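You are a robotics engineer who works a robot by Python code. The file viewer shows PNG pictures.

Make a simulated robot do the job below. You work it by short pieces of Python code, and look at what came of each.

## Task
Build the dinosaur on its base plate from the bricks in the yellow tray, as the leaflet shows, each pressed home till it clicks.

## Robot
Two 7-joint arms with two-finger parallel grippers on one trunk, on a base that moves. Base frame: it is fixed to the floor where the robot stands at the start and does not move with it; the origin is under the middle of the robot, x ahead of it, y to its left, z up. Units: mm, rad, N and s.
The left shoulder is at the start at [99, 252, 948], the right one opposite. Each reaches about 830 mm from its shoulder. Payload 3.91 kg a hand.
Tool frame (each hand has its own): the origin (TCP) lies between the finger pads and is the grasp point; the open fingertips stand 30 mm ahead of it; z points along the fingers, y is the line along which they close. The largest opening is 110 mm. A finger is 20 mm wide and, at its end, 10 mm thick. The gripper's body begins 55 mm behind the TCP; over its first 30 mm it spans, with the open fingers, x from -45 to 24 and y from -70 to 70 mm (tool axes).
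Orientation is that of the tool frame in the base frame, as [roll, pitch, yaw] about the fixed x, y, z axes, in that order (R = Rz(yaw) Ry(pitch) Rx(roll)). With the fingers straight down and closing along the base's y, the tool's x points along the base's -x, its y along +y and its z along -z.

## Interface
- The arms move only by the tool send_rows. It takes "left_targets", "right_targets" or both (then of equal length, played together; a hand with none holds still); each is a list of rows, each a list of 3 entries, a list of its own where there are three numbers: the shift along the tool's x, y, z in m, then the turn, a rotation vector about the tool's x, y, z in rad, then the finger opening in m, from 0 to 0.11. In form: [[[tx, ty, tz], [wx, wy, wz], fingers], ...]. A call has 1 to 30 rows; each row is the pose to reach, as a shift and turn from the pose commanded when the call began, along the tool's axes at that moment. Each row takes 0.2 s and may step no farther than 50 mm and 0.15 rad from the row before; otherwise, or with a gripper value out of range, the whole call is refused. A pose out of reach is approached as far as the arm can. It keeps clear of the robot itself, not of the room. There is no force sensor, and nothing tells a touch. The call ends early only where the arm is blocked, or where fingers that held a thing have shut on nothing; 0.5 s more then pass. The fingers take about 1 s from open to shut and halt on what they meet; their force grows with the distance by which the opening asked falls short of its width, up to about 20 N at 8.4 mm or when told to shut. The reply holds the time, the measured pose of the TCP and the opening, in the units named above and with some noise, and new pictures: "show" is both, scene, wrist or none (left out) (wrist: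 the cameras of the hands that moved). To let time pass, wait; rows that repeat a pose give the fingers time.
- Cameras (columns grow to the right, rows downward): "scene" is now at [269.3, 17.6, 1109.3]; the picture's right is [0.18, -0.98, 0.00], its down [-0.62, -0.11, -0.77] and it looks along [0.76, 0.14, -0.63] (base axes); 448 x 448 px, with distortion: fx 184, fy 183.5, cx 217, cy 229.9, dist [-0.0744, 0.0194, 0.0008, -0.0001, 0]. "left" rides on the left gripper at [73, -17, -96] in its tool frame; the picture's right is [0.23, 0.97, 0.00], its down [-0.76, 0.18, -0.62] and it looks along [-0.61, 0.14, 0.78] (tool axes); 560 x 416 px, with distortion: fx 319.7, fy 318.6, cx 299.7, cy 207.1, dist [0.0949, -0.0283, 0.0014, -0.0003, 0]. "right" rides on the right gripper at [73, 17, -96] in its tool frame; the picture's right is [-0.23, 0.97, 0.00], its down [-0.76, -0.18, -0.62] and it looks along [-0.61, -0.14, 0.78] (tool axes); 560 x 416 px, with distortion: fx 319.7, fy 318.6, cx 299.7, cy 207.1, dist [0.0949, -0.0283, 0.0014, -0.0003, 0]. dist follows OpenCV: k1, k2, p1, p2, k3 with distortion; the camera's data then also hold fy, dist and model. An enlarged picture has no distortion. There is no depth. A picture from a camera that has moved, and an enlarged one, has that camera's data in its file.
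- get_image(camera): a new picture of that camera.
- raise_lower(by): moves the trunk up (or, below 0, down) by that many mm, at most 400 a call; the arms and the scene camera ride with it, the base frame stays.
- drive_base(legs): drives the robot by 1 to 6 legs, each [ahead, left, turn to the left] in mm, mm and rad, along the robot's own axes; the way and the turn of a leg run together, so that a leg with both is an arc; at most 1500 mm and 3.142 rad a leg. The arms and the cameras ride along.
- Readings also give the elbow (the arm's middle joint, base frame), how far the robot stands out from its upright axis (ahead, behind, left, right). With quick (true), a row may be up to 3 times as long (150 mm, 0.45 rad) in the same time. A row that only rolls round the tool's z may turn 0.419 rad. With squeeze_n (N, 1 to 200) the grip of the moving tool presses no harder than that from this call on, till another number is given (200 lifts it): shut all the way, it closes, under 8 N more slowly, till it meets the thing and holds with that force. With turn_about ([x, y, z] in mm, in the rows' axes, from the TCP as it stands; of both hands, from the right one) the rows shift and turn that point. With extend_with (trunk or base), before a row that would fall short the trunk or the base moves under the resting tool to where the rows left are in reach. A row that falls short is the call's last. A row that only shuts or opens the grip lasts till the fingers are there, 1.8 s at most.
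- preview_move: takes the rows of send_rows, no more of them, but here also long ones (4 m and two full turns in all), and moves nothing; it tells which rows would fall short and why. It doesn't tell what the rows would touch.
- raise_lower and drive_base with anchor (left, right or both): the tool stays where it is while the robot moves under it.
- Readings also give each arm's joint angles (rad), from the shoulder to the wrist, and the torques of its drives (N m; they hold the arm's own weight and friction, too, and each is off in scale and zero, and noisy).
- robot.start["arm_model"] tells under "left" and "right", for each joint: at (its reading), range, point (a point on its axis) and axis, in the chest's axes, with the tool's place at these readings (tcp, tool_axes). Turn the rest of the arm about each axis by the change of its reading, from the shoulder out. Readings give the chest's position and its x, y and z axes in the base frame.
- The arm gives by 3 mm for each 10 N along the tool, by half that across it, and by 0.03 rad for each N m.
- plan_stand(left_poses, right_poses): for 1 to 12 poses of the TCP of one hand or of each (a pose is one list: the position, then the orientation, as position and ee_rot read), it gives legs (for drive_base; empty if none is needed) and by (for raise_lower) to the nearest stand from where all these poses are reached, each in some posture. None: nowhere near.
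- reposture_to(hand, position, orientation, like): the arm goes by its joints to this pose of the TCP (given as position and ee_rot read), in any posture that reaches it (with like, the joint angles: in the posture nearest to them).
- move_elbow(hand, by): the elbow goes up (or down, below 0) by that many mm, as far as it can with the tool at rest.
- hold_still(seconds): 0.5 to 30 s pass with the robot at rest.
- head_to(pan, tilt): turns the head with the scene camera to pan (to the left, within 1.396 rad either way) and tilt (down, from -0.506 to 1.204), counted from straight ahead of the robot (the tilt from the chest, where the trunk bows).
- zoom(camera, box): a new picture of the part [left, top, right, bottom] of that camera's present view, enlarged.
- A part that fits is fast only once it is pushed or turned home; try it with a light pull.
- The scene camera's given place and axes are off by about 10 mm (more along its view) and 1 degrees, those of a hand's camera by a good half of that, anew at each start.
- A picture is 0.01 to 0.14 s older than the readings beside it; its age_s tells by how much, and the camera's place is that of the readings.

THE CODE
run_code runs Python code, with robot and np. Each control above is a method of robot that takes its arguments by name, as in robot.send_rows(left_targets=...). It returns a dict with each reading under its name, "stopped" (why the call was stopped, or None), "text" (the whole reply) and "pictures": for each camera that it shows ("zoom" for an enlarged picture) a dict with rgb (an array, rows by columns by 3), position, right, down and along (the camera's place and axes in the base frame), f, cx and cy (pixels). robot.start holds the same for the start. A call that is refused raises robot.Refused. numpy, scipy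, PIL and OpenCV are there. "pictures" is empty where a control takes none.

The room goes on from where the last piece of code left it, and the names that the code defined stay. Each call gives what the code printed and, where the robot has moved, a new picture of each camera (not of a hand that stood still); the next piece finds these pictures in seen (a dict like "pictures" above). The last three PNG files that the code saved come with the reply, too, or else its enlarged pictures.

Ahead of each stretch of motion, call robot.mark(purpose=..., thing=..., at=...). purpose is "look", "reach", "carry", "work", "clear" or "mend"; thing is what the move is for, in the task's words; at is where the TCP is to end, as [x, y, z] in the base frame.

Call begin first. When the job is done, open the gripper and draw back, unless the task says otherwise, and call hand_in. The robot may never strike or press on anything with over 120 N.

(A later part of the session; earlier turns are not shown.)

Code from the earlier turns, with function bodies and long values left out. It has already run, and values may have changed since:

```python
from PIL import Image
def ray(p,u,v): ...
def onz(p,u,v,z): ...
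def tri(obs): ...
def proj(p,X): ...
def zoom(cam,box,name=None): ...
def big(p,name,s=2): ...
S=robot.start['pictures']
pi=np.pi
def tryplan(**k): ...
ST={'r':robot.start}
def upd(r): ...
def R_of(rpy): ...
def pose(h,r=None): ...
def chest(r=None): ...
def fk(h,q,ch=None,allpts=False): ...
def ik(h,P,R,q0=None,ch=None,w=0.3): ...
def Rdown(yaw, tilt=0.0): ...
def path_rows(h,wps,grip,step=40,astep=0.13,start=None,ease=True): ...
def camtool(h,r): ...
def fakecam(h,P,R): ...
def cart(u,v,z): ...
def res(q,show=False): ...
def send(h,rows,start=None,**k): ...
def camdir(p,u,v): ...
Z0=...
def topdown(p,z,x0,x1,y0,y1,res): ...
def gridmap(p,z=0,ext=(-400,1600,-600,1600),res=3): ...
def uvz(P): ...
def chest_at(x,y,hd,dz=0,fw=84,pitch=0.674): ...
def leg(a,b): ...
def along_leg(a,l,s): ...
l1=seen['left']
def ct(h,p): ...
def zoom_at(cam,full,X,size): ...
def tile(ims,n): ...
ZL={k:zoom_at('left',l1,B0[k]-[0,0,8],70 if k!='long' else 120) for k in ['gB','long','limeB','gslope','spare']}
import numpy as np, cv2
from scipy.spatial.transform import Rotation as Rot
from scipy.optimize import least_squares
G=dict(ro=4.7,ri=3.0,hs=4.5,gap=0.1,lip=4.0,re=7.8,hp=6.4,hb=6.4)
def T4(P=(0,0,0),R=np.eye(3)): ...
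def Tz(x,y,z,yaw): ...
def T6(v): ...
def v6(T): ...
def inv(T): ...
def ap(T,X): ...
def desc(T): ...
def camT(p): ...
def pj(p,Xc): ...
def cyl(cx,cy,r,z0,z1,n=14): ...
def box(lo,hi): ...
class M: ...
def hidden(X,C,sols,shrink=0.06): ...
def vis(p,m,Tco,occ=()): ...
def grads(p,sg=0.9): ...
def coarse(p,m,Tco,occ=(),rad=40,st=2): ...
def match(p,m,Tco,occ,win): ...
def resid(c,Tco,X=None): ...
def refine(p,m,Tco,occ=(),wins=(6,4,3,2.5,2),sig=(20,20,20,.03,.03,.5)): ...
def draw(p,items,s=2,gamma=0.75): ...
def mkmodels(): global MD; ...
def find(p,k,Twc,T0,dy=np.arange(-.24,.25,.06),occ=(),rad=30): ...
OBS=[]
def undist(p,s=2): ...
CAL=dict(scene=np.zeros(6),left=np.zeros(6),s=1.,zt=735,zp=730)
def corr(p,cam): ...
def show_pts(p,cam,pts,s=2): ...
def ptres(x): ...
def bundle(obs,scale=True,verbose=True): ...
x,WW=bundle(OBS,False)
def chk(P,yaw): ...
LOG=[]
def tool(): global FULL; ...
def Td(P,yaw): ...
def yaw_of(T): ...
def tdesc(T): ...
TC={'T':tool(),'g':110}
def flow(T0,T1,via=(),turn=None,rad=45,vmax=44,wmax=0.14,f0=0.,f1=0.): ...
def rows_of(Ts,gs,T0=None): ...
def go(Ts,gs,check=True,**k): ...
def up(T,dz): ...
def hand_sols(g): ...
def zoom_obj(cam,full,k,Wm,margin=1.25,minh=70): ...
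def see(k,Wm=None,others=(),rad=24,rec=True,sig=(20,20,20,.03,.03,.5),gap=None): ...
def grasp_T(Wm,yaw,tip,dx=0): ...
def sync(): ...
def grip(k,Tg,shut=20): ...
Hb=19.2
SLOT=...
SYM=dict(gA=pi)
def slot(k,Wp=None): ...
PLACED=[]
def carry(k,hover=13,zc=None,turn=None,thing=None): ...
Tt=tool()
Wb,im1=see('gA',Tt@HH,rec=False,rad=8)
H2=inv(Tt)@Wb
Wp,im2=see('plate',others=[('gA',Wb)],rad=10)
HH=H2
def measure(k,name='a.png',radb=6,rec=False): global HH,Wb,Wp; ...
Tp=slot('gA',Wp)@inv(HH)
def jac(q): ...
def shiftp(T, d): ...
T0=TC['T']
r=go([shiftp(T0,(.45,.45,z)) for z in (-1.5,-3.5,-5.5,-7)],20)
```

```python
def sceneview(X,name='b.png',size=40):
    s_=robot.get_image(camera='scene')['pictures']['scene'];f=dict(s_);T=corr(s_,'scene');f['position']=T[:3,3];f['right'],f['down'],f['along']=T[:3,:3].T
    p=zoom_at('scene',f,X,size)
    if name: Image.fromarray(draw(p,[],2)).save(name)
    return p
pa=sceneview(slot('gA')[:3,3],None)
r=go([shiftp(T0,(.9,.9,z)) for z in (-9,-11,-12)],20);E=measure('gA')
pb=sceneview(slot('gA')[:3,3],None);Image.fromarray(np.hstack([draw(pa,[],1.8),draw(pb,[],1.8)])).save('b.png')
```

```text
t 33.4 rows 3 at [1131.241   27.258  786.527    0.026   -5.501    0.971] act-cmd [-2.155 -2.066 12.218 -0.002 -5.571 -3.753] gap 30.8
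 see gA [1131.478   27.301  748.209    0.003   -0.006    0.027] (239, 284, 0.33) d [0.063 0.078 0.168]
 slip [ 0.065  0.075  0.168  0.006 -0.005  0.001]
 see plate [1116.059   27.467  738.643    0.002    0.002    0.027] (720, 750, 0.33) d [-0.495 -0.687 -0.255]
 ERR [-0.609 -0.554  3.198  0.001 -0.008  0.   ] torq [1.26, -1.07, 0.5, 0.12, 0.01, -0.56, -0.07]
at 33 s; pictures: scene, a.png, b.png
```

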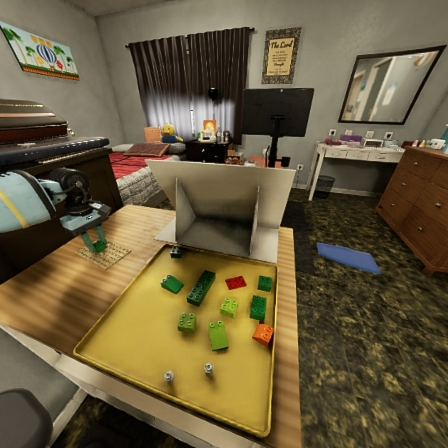

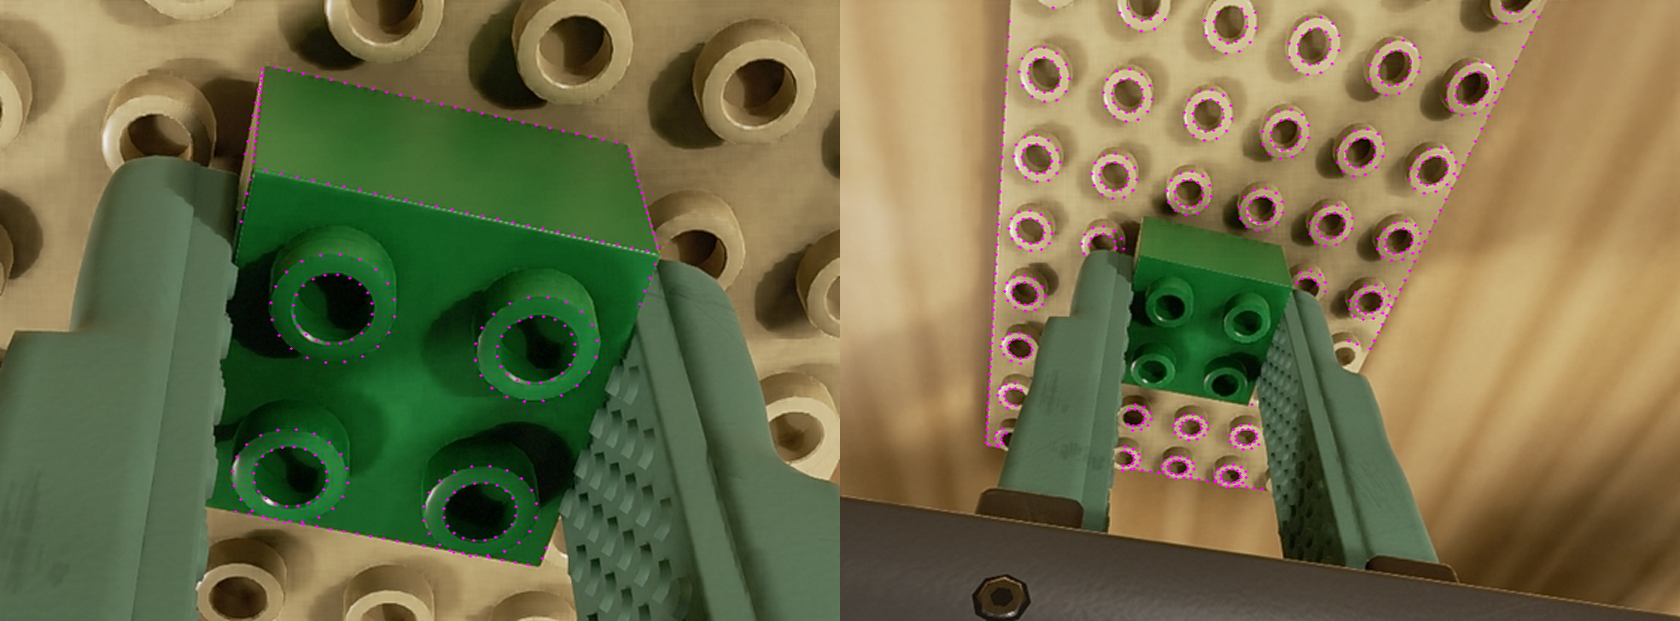

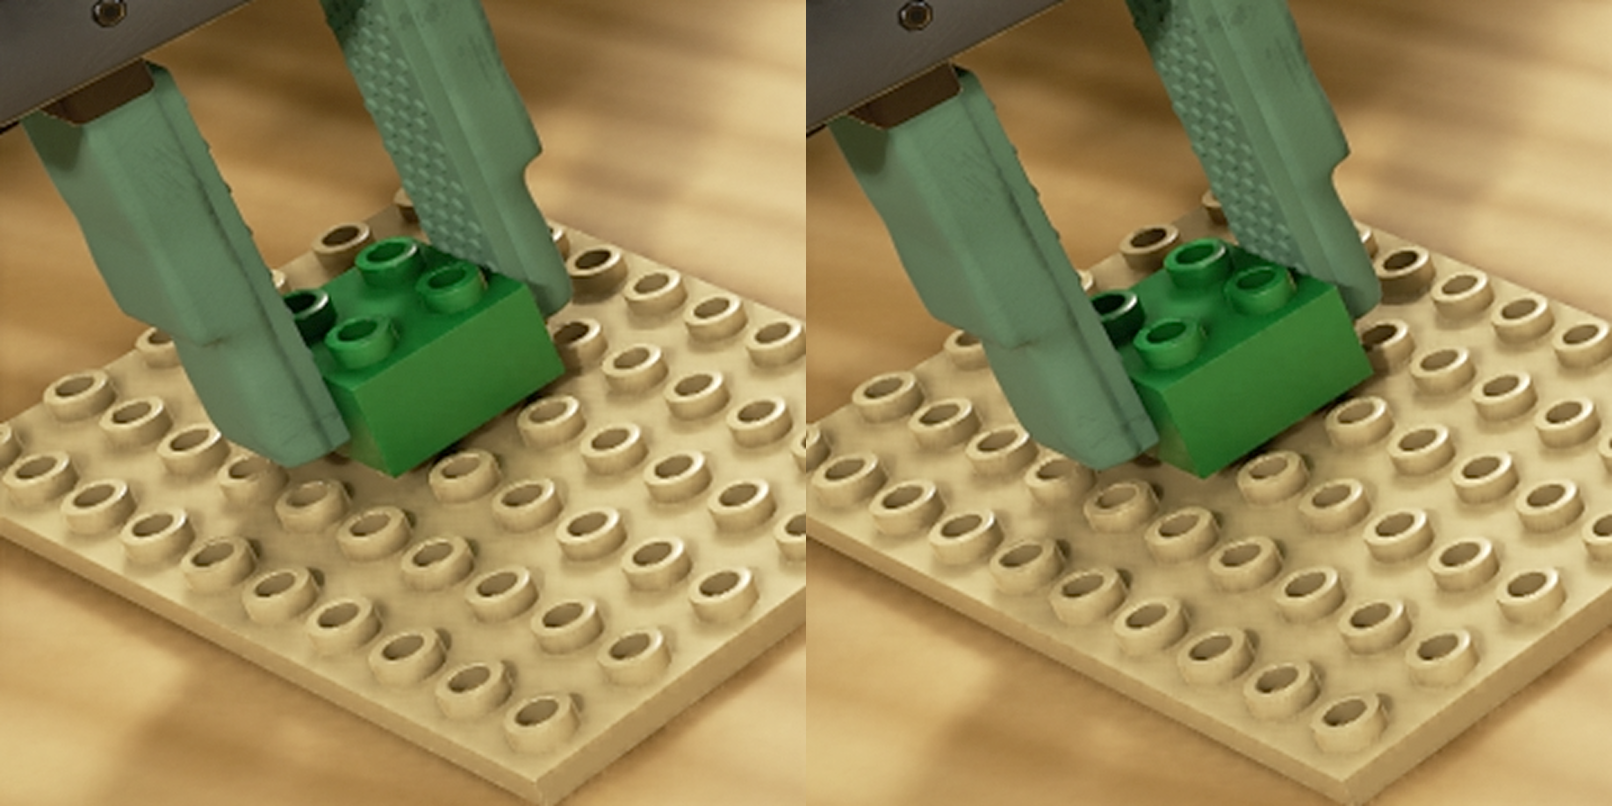

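```python
def seeS(k,Wm,others=(),rad=10,p=None):
    Tt=tool();p=p or sceneview(ap(Wm,[0,0,8]),None,72);Twc=corr(p,'scene');Ti=inv(Twc)
    occ=[(hand_sols(ST['r']['left_finger_gap']),Ti@Tt)]+[(MD[o].sol,Ti@W_) for o,W_ in others]
    T=Ti@Wm
    if rad:T=coarse(p,MD[k],T,occ,rad,1)[1]
    T,c=refine(p,MD[k],T,occ,wins=(2.5,2,1.5,1.5),sig=(3,3,3,.01,.01,.01));print(' scene',k,desc(Twc@T),c and c['q'])
    return dict(p=p,T=T,c=c,occ=occ,Twc=Twc)
a=seeS('plate',Wp,[('gA',Wb)],6);b=seeS('gA',Wb,rad=6,p=a['p'])
print(desc(inv(slot('gA',a['Twc']@a['T']))@b['Twc']@b['T']))
see('gA',Wb,rec=False,rad=0);lb=see.last;see('plate',Wp,[('gA',Wb)],rec=False,rad=0);lp=see.last
S0=slot('gA',np.eye(4))
def deform(c,g):
    X=c['X'].copy();K=c['K'];body=K==0
    X[body,:2]*=(16-g[0])/15.9;X[body,2]*=g[1]/19.2
    ctr=np.round((X[:,:2]-8)/16)*16+8
    for kk,r_ in((1,g[3]/4.7),(2,g[4]/3.0)):
        m=K==kk;X[m,:2]=ctr[m]+(X[m,:2]-ctr[m])*r_;X[m,2]=g[1]+g[2]
    return X
def f(x):
    E=T6(x[:6]);g=x[6:]
    return np.r_[resid(lb['c'],lp['T']@S0@E,deform(lb['c'],g)),resid(b['c'],a['T']@S0@E,deform(b['c'],g))]
s_=least_squares(f,np.r_[v6(E),.1,19.2,4.5,4.7,3.0],loss='cauchy',f_scale=.6,x_scale='jac');print(s_.x,np.median(np.abs(s_.fun)))
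Image.fromarray(draw(a['p'],[(MD['plate'],a['T'],a['occ']),(MD['gA'],a['T']@S0@E,b['occ'])],3)).save('b.png')
```

```text
scene plate [1116.596   27.802  738.191    0.004   -0.002    0.026] (1197, 1322, 0.35)
 scene gA [1139.015   24.276  743.961    0.004   -0.003    0.017] (207, 232, 0.28)
[ 6.331 -4.079 -0.653  0.    -0.001 -0.009]
 see gA [1131.488   27.282  748.234    0.001   -0.007    0.025] (239, 284, 0.35) d [ 0.01  -0.019  0.024]
 see plate [1116.061   27.458  738.655    0.002    0.002    0.026] (722, 750, 0.33) d [ 0.002 -0.009  0.012]
[-1.454 -0.801  4.8   -0.001 -0.005 -0.001  0.256 18.891  4.253  4.615  2.921] 0.2152105509571717
at 33 s; pictures: b.png
```

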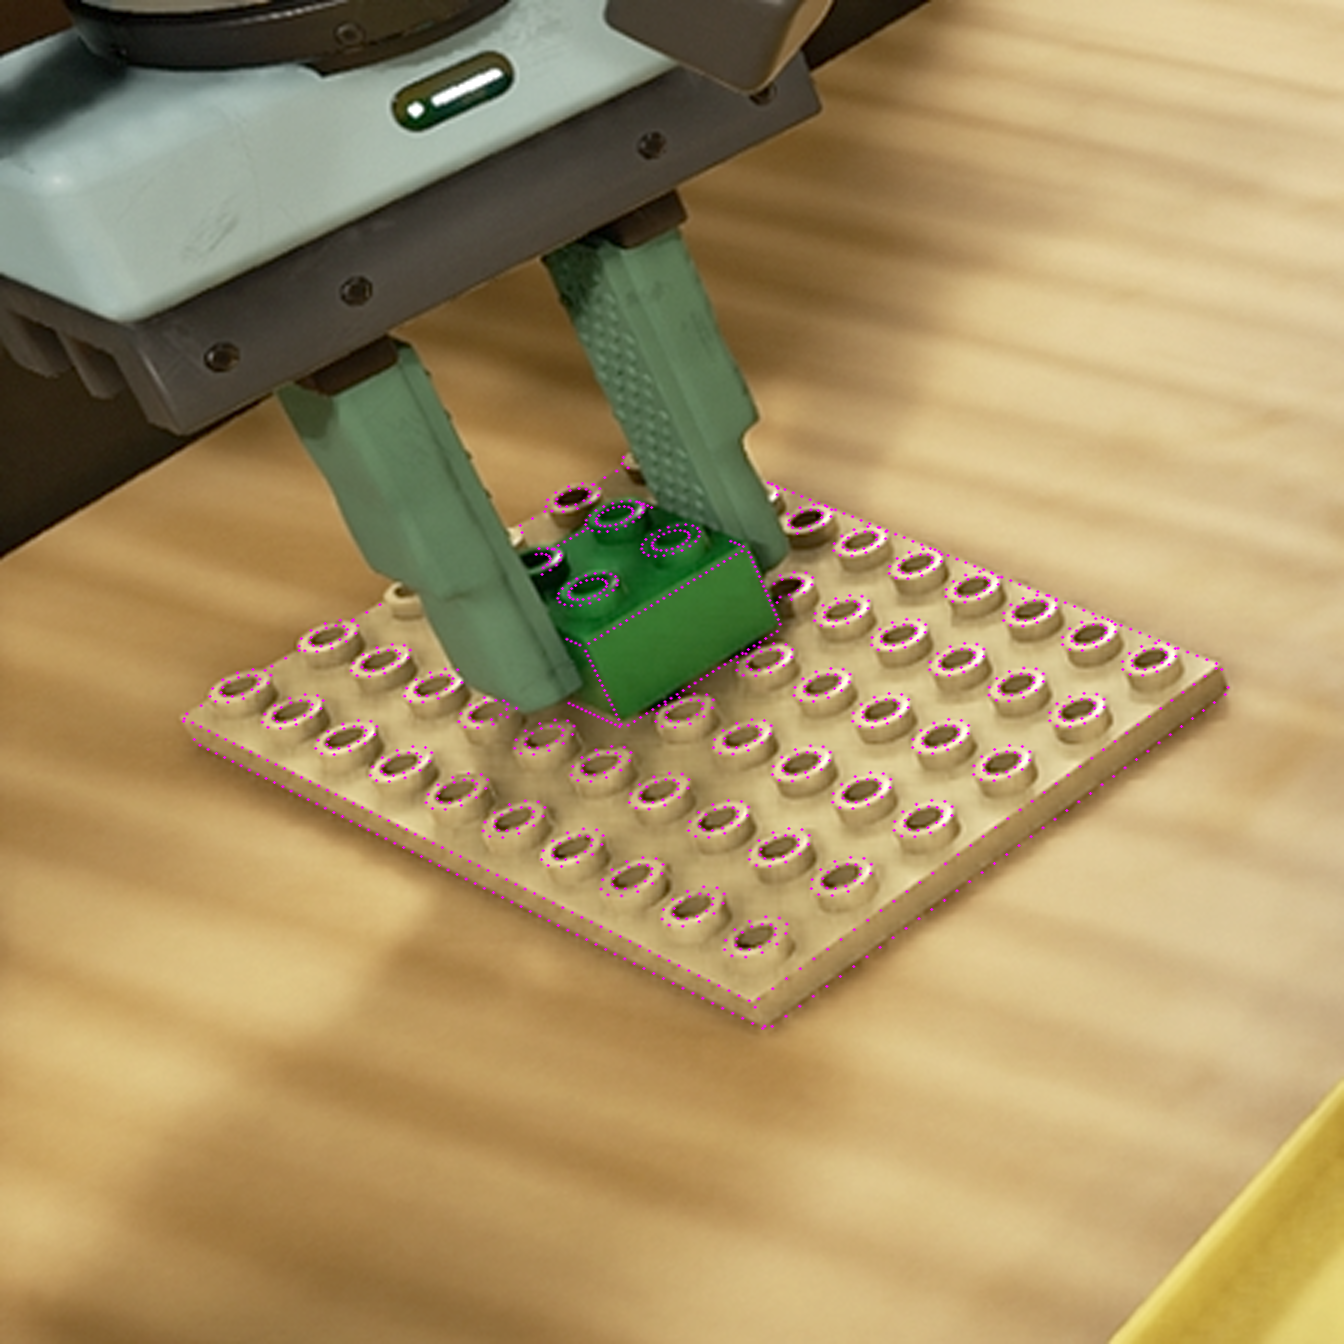

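```python
def deform(c,g,m):
    X=c['X'].copy();K=c['K'];body=K==0;ny=6 if m.nx==10 else 2
    X[body,0]*=(8*m.nx-g[0])/(8*m.nx-G['gap']);X[body,1]*=(8*ny-g[0])/(8*ny-G['gap']);h=g[1] if m.nx!=10 else g[5];X[body,2]*=h/m.h
    st=np.array(m.studs);ctr=st[np.argmin(np.linalg.norm(X[:,None,:2]-st,axis=2),1)]
    for kk,r_ in((1,g[3]/G['ro']),(2,g[4]/G['ri'])):
        mk=K==kk;X[mk,:2]=ctr[mk]+(X[mk,:2]-ctr[mk])*r_;X[mk,2]=h+g[2]
    return X
oo=[dict(o) for o in OBS if o['cam']=='left' and o['c']['f']>700 and o['k'] in('gA','gB','long','limeB','spare','plate')]+[dict(lb,k='gA'),dict(lp,k='plate')]
def geo(oo):
    def f(x): return np.concatenate([resid(o['c'],o['T']@T6(x[6+6*i:12+6*i]),deform(o['c'],x[:6],MD[o['k']])) for i,o in enumerate(oo)]+[(x[:6]-[.2,19.2,4.5,4.7,3,6.4])*.05])
    return least_squares(f,np.r_[.1,19.2,4.5,4.7,3.0,6.4,np.zeros(6*len(oo))],loss='cauchy',f_scale=.6,x_scale='jac').x[:6]
for o in oo: print(o['k'],geo([o]))
print(geo(oo))
```

```text
gB [ 0.248 19.077  4.178  4.625  2.981  6.4  ]
long [ 0.264 18.777  4.239  4.624  2.929  6.4  ]
limeB [ 0.264 19.679  4.253  4.632  2.913  6.4  ]
spare [ 0.305 19.031  4.182  4.596  2.912  6.4  ]
plate [ 0.214 19.2    4.163  4.566  2.856  6.036]
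gA [ 0.224 19.111  4.334  4.61   2.928  6.4  ]
gA [ 0.225 18.962  4.288  4.622  2.932  6.4  ]
plate [ 0.233 19.2    4.166  4.626  2.86   6.399]
[ 0.261 19.025  4.225  4.613  2.91   6.045]
at 33 s; pictures: none, as the robot has not moved
```

```python
gnew=np.array([.25,19.0,4.23,4.61,2.91,6.2])
for o in OBS:
    if 'eye' in o['k']: continue
    g_=gnew.copy()
    if o['k']=='red': g_[1]=6.2
    o['c']['X']=deform(o['c'],g_,MD[o['k']])
G.update(gap=.25,hs=4.23,ro=4.61,ri=2.91,hb=6.2,hp=6.2,lip=6.4,re=7.7)
def mkmodels():
    global MD
    h=19.0;b=M(2,2,h);MD=dict(gA=b,gB=b,gC=b,limeA=b,limeB=b,long=M(6,2,h),spare=M(3,2,h),gslope=M(3,2,h,slope=True),lslope=M(3,2,h,slope=True),orange=M(2,2,h,slope=True),red=M(3,2,G['hp']),eye1=M(1,1,h,rnd=True),eye2=M(1,1,h,rnd=True),plate=M(10,6,G['hb']))
mkmodels()
x,W1=bundle([o for o in OBS if not o.get('old')],True)
x,W1=bundle([o for o in OBS if not o.get('old')],False)
CAL.update(scene=x[:6],left=x[6:12],zt=x[13],zp=x[14]);WW.update(W1);print(desc(WW['plate']))
E=measure('gA');print(HH[:3,3])
for l in LOG: print(tdesc(l['cmd']),tdesc(l['act'])-tdesc(l['cmd']),tdesc(l['rd'])-tdesc(l['act']))
```

```text
scene [ 1.058 -7.5    3.48   0.009 -0.005  0.006] left [-4.919 -0.611  0.524] [-10.153   3.996   5.747] scale 0.9992463609344926 ztray 743.9890972350844 zplate 739.5776863300156
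tips px [-0.621 -1.173 -1.482  1.891 -0.526 -0.926 -1.053 -0.744 -0.166  0.527 -0.084 -0.43  -0.986 -0.819  3.339  0.409 -0.627 -0.526 -1.311  1.383  0.425  0.312
 -0.276 -0.053]
[('gB', 'l', 0.25), ('long', 'l', 0.23), ('limeB', 'l', 0.37), ('gslope', 'l', 0.51), ('spare', 'l', 0.27), ('plate', 'l', 0.24), ('gA', 'l', 0.45), ('gslope', 'l', 0.68), ('plate', 'l', 0.22)]
scene [ 1.078 -7.535  3.346  0.009 -0.005  0.006] left [-4.904 -0.611  0.521] [-10.159   3.913   5.679] scale 0.9999991169734299 ztray 743.8520279538826 zplate 739.5198715294107
tips px [-0.602 -1.202 -1.463  1.85  -0.529 -0.887 -1.059 -0.71  -0.124  0.576 -0.067 -0.376 -1.073 -0.782  3.331  0.396 -0.643 -0.506 -1.327  1.396  0.408  0.171
 -0.279 -0.187]
[('gB', 'l', 0.25), ('long', 'l', 0.22), ('limeB', 'l', 0.34), ('gslope', 'l', 0.55), ('spare', 'l', 0.28), ('plate', 'l', 0.21), ('gA', 'l', 0.45), ('gslope', 'l', 0.69), ('plate', 'l', 0.22)]
[1116.529   28.077  739.52     0.       0.       0.027]
 see gA [1130.744   27.064  749.564    0.      -0.003    0.028] (247, 282, 0.19) d [-0.734 -0.237  1.354]
 slip [-0.731 -0.213  1.36  -0.003  0.004  0.001]
 see plate [1116.011   27.417  739.198    0.001    0.002    0.027] (731, 752, 0.18) d [-0.518 -0.66  -0.322]
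 ERR [-1.307 -0.742  4.202 -0.    -0.005  0.001] torq [1.26, -1.07, 0.5, 0.12, 0.01, -0.56, -0.07]
[ 0.46   0.021 36.965]
[815.793 120.59  814.712   0.197   0.      0.   ] [ 2.205 -0.099 -2.626 -0.002  1.062 -0.781] [-1.198  0.809  0.114  0.002  1.676  0.306]
[817.093 120.88  779.215   0.2     0.      0.   ] [-0.36   0.547  1.199  0.002  1.769 -2.336] [-0.934 -0.627  0.186  0.002  0.972  1.881]
[1134.045   27.544  795.364    0.027   -0.757    1.041] [-0.95   0.996  1.307  0.001 -3.421  1.029] [-0.595 -0.14  -0.772 -0.001  2.475  1.885]
[1132.52    28.4    786.309    0.028    0.069    4.724] [-1.499 -0.957  0.477  0.001 -3.457 -4.043] [ 0.879  0.057  0.413 -0.001  1.74   1.274]
[1132.958   28.862  779.309    0.028    0.069    4.724] [-2.045 -1.582  7.349 -0.    -1.229 -5.833] [0.888 0.12  0.442 0.    0.78  0.098]
[1133.396   29.323  774.309    0.028    0.069    4.724] [-2.155 -2.066 12.218 -0.002 -5.571 -3.753] [ 0.559  0.242  0.273 -0.001 -0.237  4.889]
at 33 s; pictures: a.png
```

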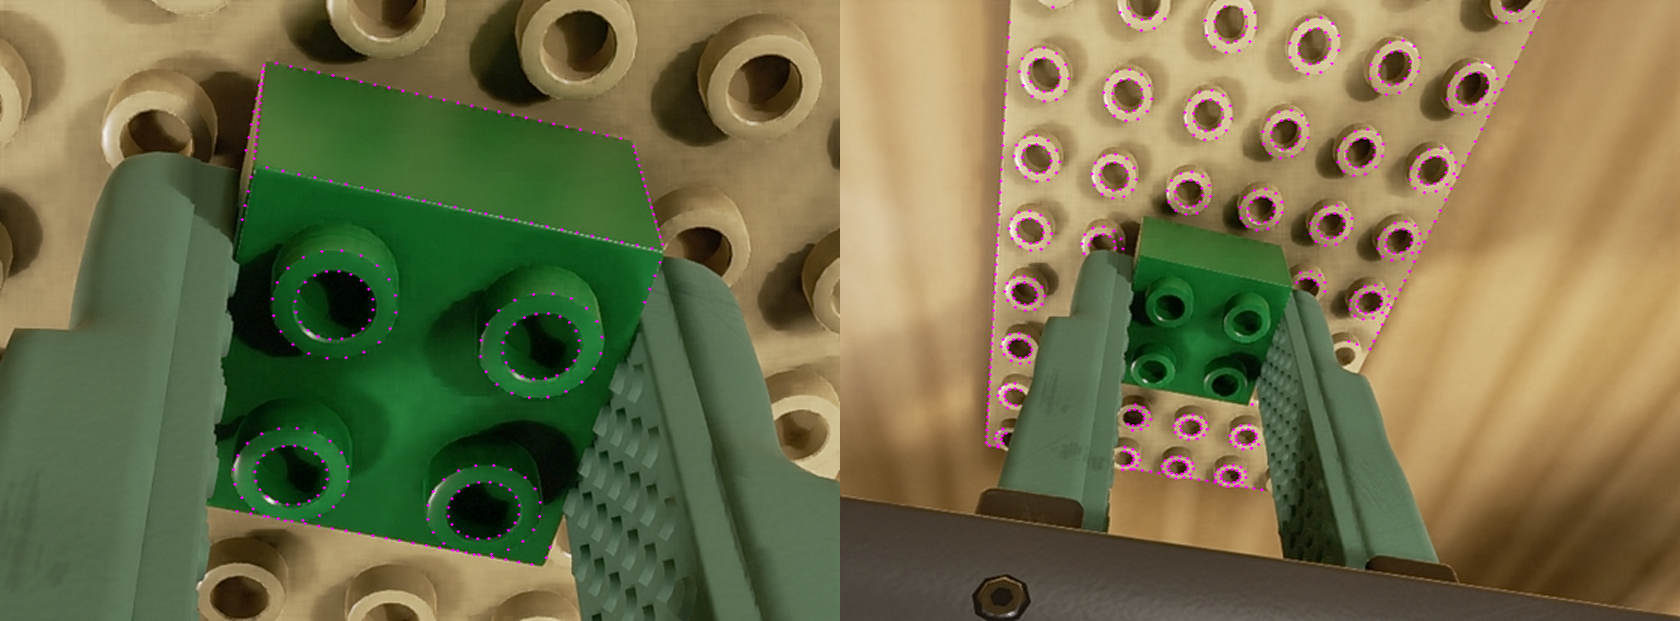

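```python
robot.mark(purpose='mend',thing='green 2x2 brick onto its studs',at=Tp[:3,3].tolist())
r=go([shiftp(T0,d) for d in ((1,.85,-6),(1.2,.8,-1),(1.3,.75,1))],20);E=measure('gA')
```

```text
t 34.3 rows 3 at [1133.28    27.478  786.372    0.026    2.103    3.714] act-cmd [-0.52  -1.706 -0.938 -0.002  2.033 -1.01 ] gap 30.6
 see gA [1132.734   27.605  749.633    0.011   -0.005    0.027] (245, 282, 0.23) d [0.052 0.04  0.224]
 slip [ 0.053  0.041  0.223  0.003 -0.004  0.   ]
 see plate [1117.596   26.674  739.155    0.002    0.003    0.026] (735, 755, 0.18) d [ 1.067 -1.403 -0.365]
 ERR [-0.876  0.548  4.326  0.009 -0.008  0.001] torq [11.78, -1.72, 7.81, 1.08, -0.06, 0.05, 0.05]
at 34 s; pictures: scene, a.png
```

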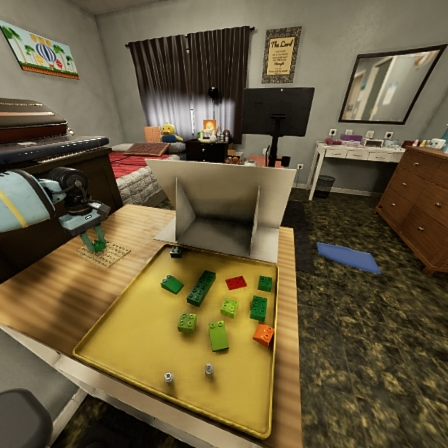

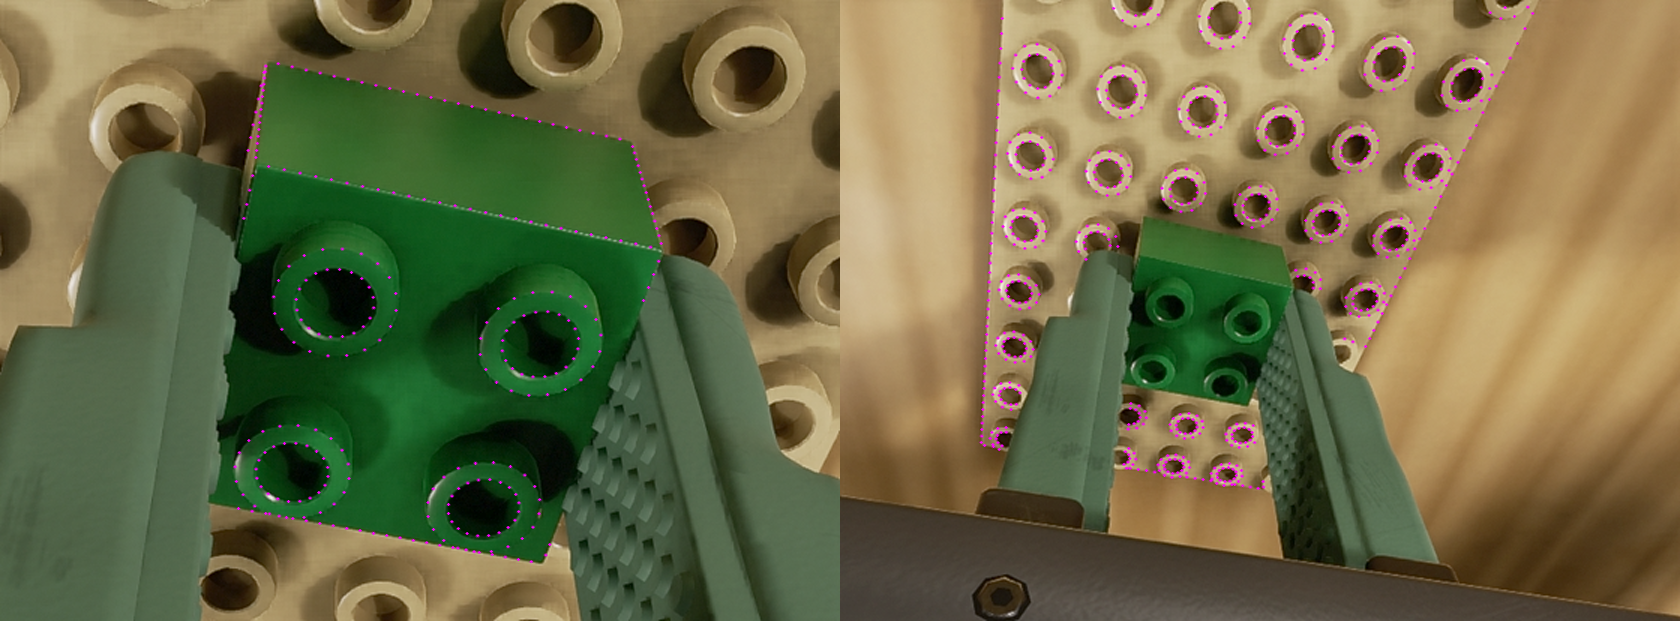

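```python
a=seeS('plate',WW['plate'],[('gA',Wb)],6)
T1=TC['T']
r=go([shiftp(T1,d) for d in ((.6,-.4,0),(1.0,-.6,-.5),(1.0,-.6,-2))],20);E=measure('gA')
a=seeS('plate',WW['plate'],[('gA',Wb)],6)
```

```text
scene plate [1117.319   27.84   739.605    0.003   -0.001    0.027] (1253, 1325, 0.28)
t 35.2 rows 3 at [1134.919   27.934  786.113    0.025    3.269    3.455] act-cmd [ 0.104 -0.677  0.803 -0.003  3.199 -1.269] gap 30.6
 see gA [1134.38    28.081  749.388    0.011   -0.005    0.026] (246, 282, 0.21) d [-0.003 -0.023  0.014]
 slip [-0.004 -0.023  0.014 -0.001 -0.    -0.   ]
 see plate [1118.126   27.702  739.78     0.003    0.002    0.027] (727, 746, 0.17) d [ 1.597 -0.376  0.26 ]
 ERR [ 0.237 -0.027  3.443  0.008 -0.007 -0.   ] torq [10.76, -2.02, 7.22, 0.52, -0.17, 0.11, 0.08]
 scene plate [1117.487   27.857  739.57     0.004   -0.001    0.028] (1245, 1327, 0.29)
at 35 s; pictures: scene, a.png
```

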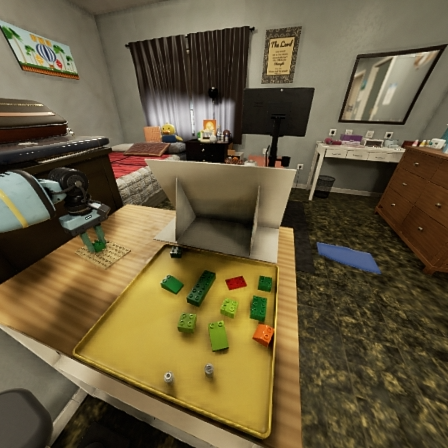

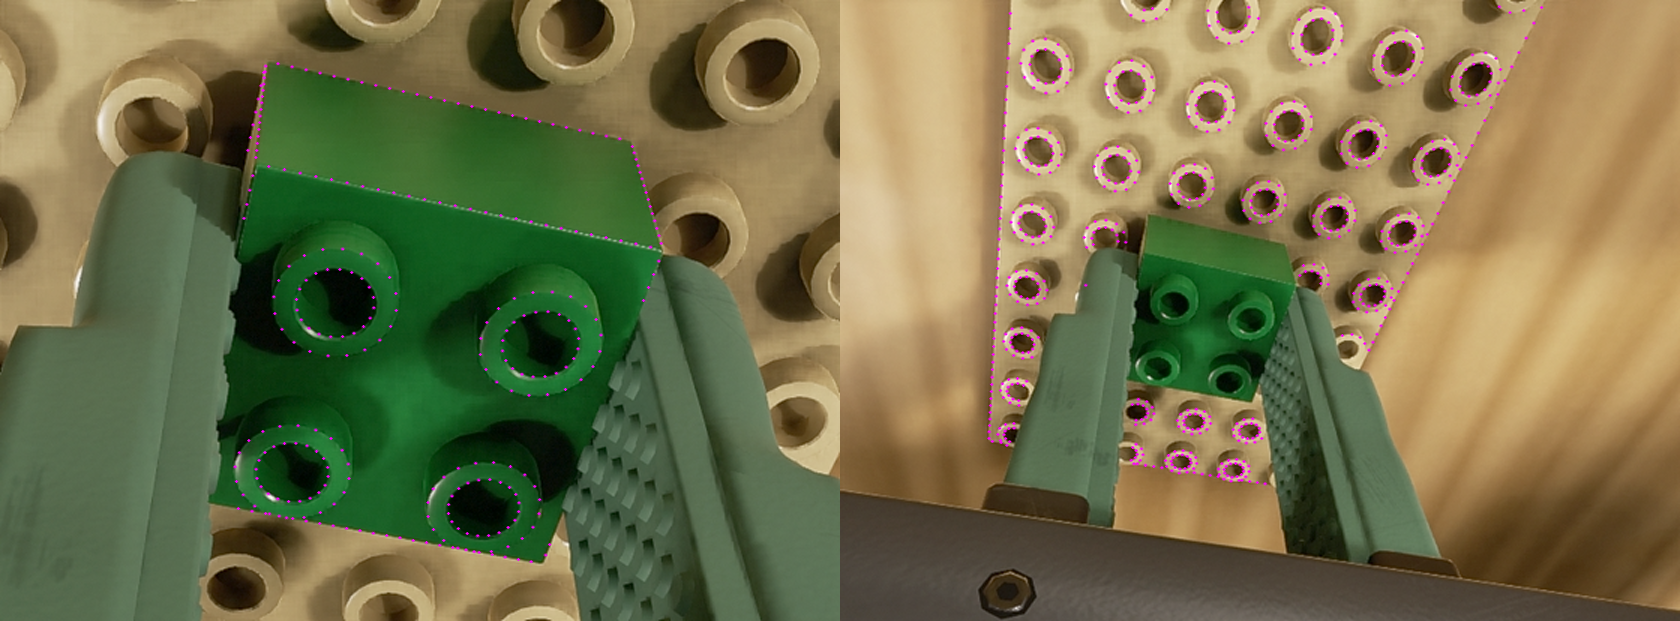

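```python
robot.mark(purpose='work',thing='press the green 2x2 brick home',at=Tp[:3,3].tolist())
T2=TC['T']
r=go([shiftp(T2,(-.1,0,z)) for z in (-2,-5,-7.5,-9)],20);E=measure('gA')
```

```text
t 36.1 rows 4 at [1135.05    26.795  782.468    0.026   -0.999    2.949] act-cmd [ 0.334 -1.813  6.159 -0.002 -1.068 -1.776] gap 30.6
 see gA [1134.489   26.739  745.843    0.005   -0.006    0.026] (257, 283, 0.17) d [-0.039 -0.046  0.1  ]
 slip [-0.04  -0.044  0.1   -0.002 -0.001 -0.001]
 see plate [1118.301   26.341  739.392    0.001    0.004    0.027] (727, 744, 0.17) d [ 1.772 -1.737 -0.128]
 ERR [ 0.171 -0.033  0.308  0.004 -0.01  -0.001] torq [5.17, -1.7, 3.81, 0.99, 0.33, -0.34, -0.06]
at 36 s; pictures: scene, left, a.png
```

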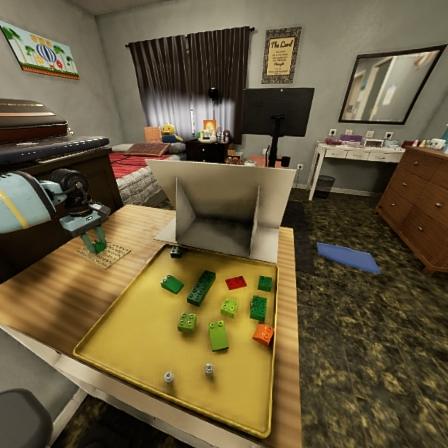

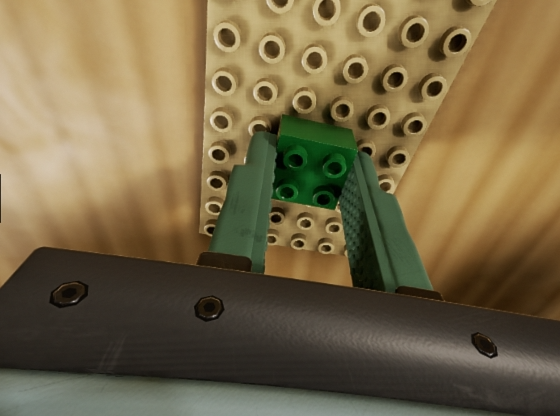

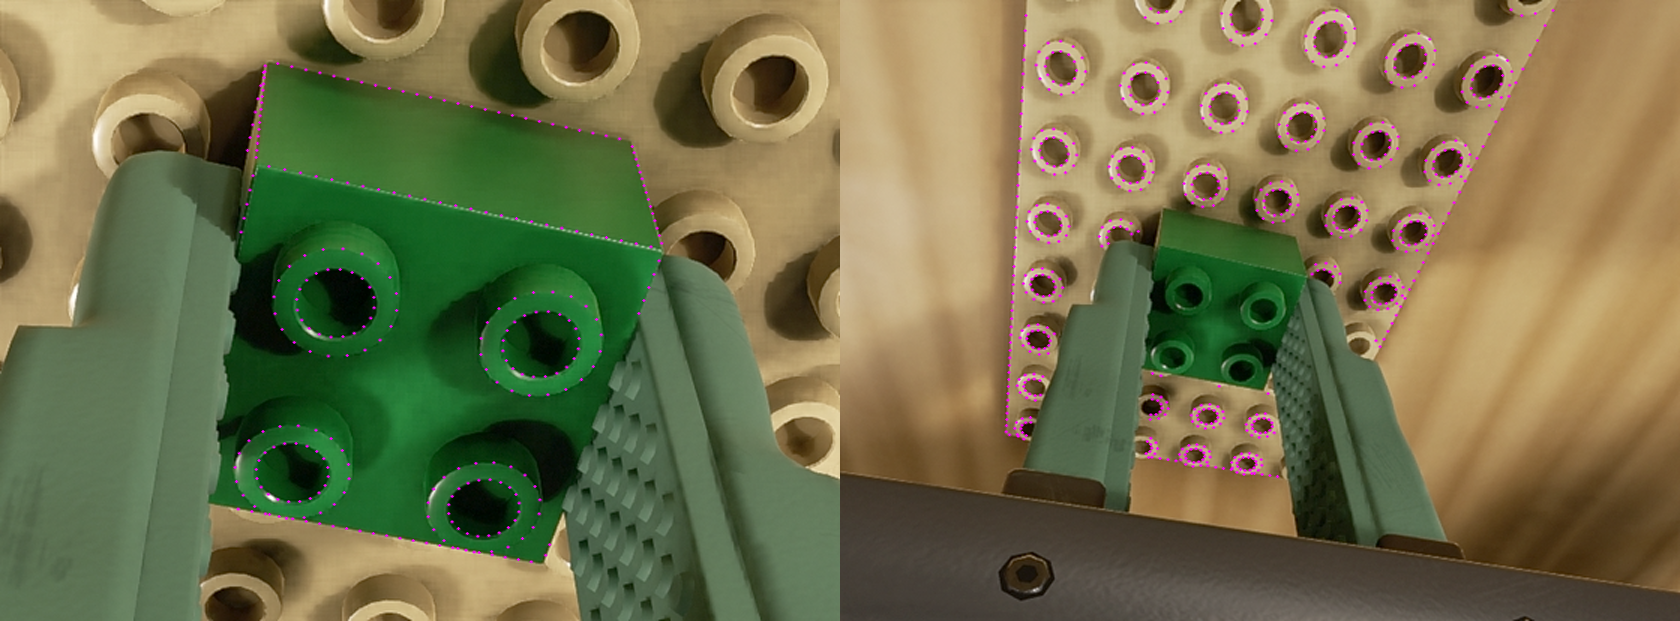

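```python
r=go([shiftp(T2,(-.1,0,z)) for z in (-12,-12.5,-7,-3,-0.3)],20);E=measure('gA');a=seeS('plate',WW['plate'],[('gA',Wb)],6)
```

```text
t 37.4 rows 5 at [1135.462   26.067  784.856    0.025    2.528    4.046] act-cmd [ 0.746 -2.541 -0.154 -0.003  2.459 -0.678] gap 30.5
 see gA [1134.879   26.07   748.272    0.003   -0.005    0.025] (256, 282, 0.18) d [ 0.018 -0.07   0.041]
 slip [ 0.016 -0.071  0.041 -0.005  0.    -0.001]
 see plate [1118.68    25.728  741.981    0.005    0.002    0.026] (726, 748, 0.17) d [ 2.152 -2.35   2.461]
 ERR [ 0.19  -0.043  0.123 -0.003 -0.007 -0.001] torq [12.55, -2.21, 7.91, 0.02, -0.05, -0.02, -0.01]
 scene plate [1117.325   28.348  742.501    0.009   -0.002    0.028] (1222, 1310, 0.25)
at 37 s; pictures: scene, a.png
```

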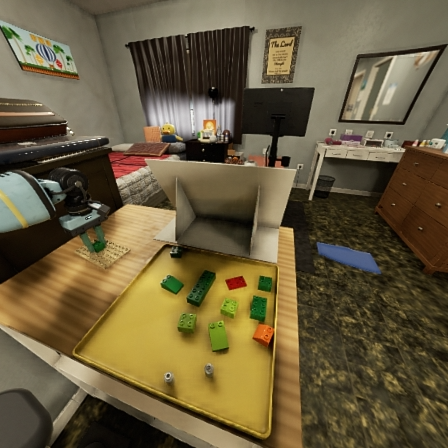

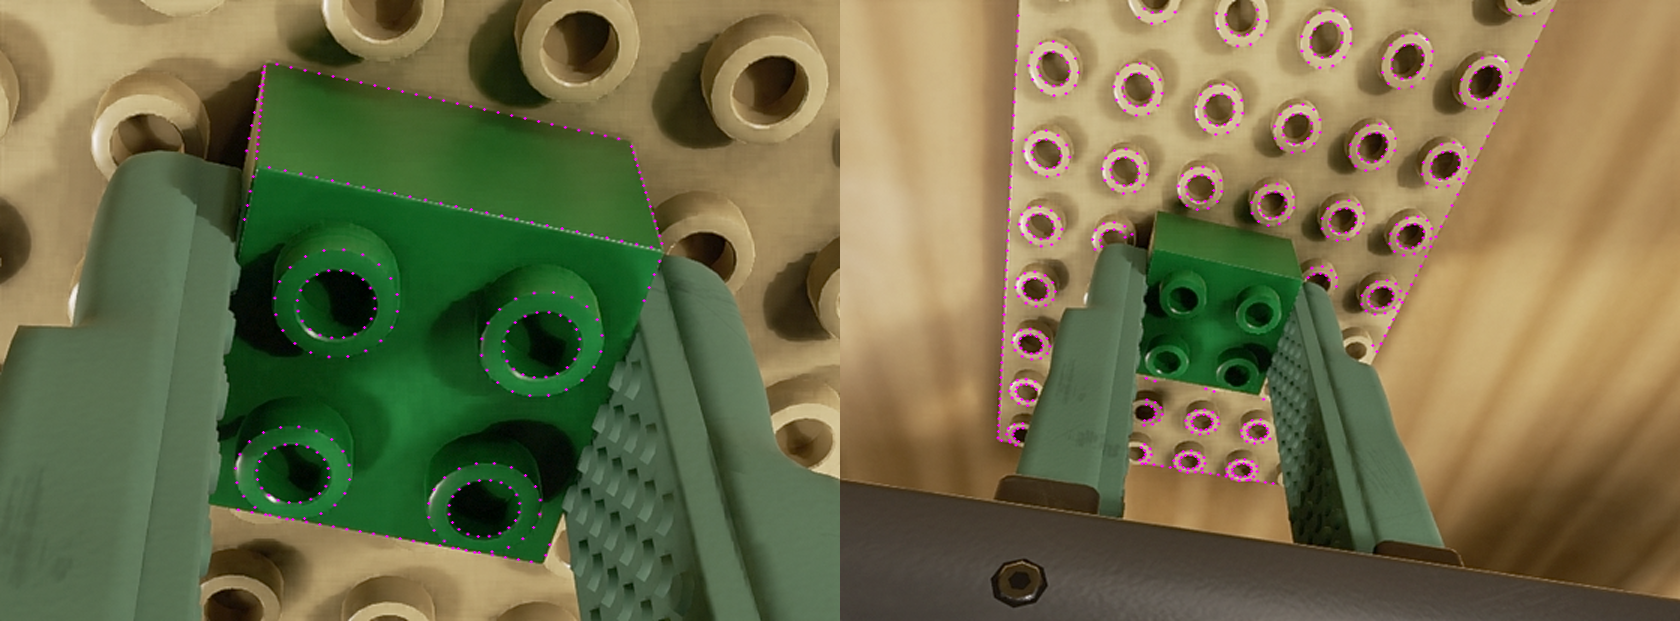

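```python
def cf(p,cam):
    f=dict(p);T=corr(p,cam);f['position']=T[:3,3];f['right'],f['down'],f['along']=T[:3,:3].T;return f
sz=zoom('scene',[130,140,310,320]);Image.fromarray(draw(sz,[],2)).save('a.png')
big(l1,'b.png');Image.fromarray(np.hstack([draw(ZL['gB'],[],1.5),draw(Z0[1],[],3)[:621,600:]])).save('c.png')
print(uvz(WW['gB'][:3,3]),desc(WW['gB']))
```

```text
[ 356.756 -324.623  743.852] [891.644 -77.404 743.852   0.      0.      0.427]
at 37 s; pictures: a.png, b.png, c.png
```

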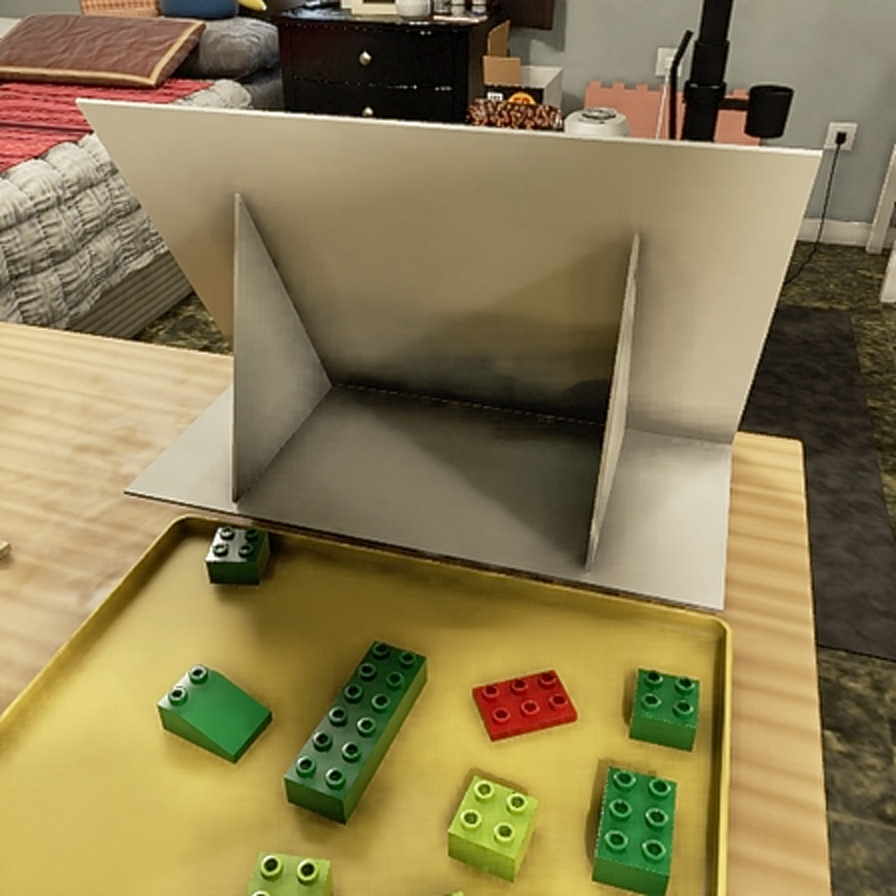

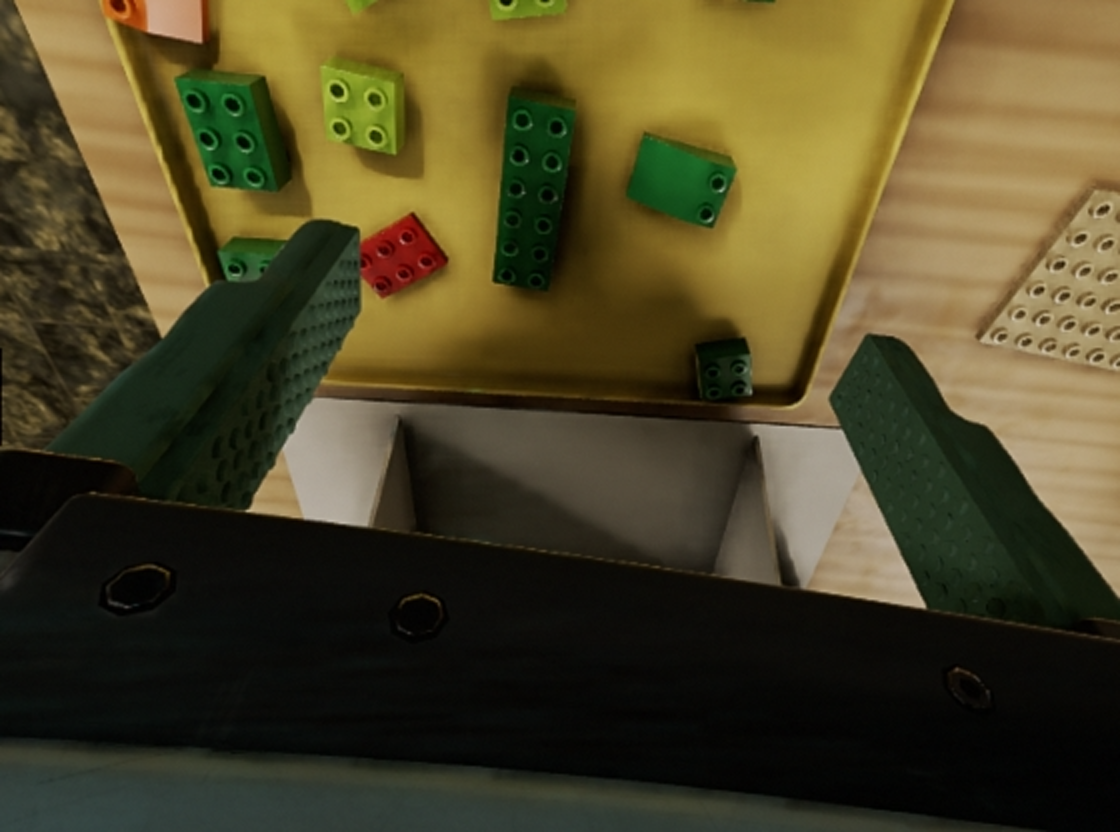

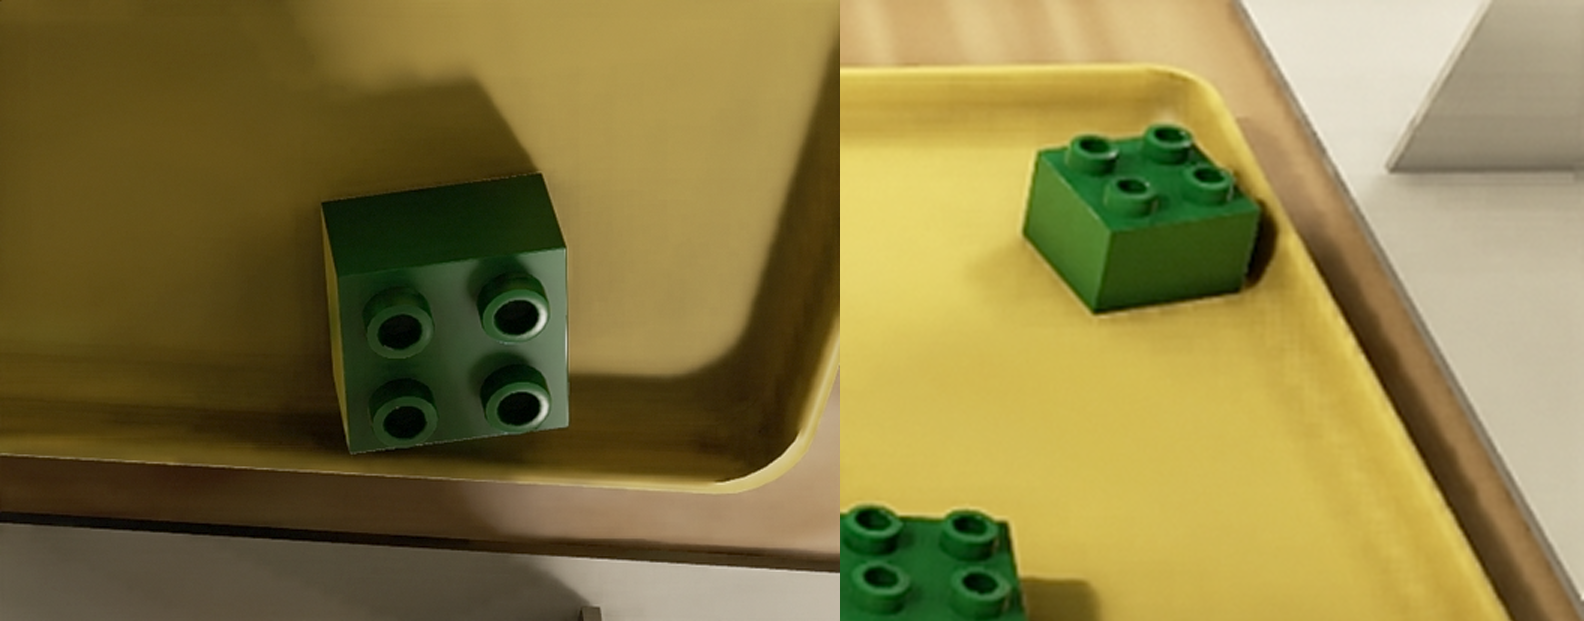

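```python
A0=cf(S['scene'],'scene');A1=cf(sz,'scene');A2=cf(l1,'left')
def tr(o): X,e=tri(o);return np.round(uvz(X),1),np.round(e,1)
print('rib foot',tr([(A1,235/2,502/2),(A2,756/2,436/2),(A0,573/2,406/2)]))
print('rib top',tr([(A1,238/2,194/2),(A0,632/2,303/2)]))
print('rib2 foot',tr([(A1,589/2,569/2),(A2,401/2,417/2),(A0,620/2,496/2)]))
print('rib2 top',tr([(A1,638/2,233/2),(A0,726/2,368/2)]))
print('top far',tr([(A1,76/2,100/2),(A0,603/2,256/2)]),'top near',tr([(A1,822/2,151/2),(A0,788/2,344/2)]))
print('rim corner',tr([(cf(ZL['gB'],'left'),778/1.5,472/1.5),(cf(Z0[1],'scene'),(1192-840+600)/3,76/3)]))
for uv in [(5,455),(700,483),(800,432),(836,320)]: print(uvz(onz(cf(ZL['gB'],'left'),uv[0]/1.5,uv[1]/1.5,755)))
for uv in [(727,640),(727,880),(700,617)]: print(uvz(onz(A1,uv[0]/2,uv[1]/2,755)))
for yaw in(.427,.427-pi/2):
    Tg=grasp_T(WW['gB'],yaw,7)
    print(yaw,[np.round(uvz(x)) for x in ap(Tg,[(a_,b_,-55) for a_ in(-45,24) for b_ in(-70,70)]+[(a_,b_,30) for a_ in(-10,10) for b_ in(-33,33)])])
```

```text
rib foot (array([ 396.4, -391. ,  740.8]), array([1.2, 1.1, 2.3]))
rib top (array([ 394.9, -449.1,  943.7]), array([0.9, 0.9]))
rib2 foot (array([ 144. , -387.6,  742.6]), array([2.3, 2.5, 2.9]))
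rib2 top (array([ 141.8, -446.1,  944.4]), array([1.3, 1.3]))
top far (array([ 476.3, -415.9, 1002.2]), array([1.9, 1.9])) top near (array([  59.1, -417.2, 1004.2]), array([0.6, 0.6]))
rim corner (array([ 413.1, -348.8,  752.5]), array([0.9, 0.9]))
[ 296.036 -353.95   755.   ]
[ 401.113 -351.114  755.   ]
[ 413.445 -340.441  755.   ]
[ 412.888 -320.102  755.   ]
[  57.278 -338.343  755.   ]
[  52.323 -192.94   755.   ]
[  72.859 -352.52   755.   ]
0.427 [array([ 417., -382.,  836.]), array([ 384., -246.,  836.]), array([ 350., -398.,  836.]), array([ 317., -262.,  836.]), array([ 374., -354.,  751.]), array([ 359., -290.,  751.]), array([ 355., -359.,  751.]), array([ 339., -295.,  751.])]
-1.1437963267948965 [array([ 299., -385.,  836.]), array([ 435., -352.,  836.]), array([ 283., -318.,  836.]), array([ 419., -285.,  836.]), array([ 327., -342.,  751.]), array([ 391., -327.,  751.]), array([ 322., -323.,  751.]), array([ 386., -307.,  751.])]
at 37 s; pictures: none, as the robot has not moved
```

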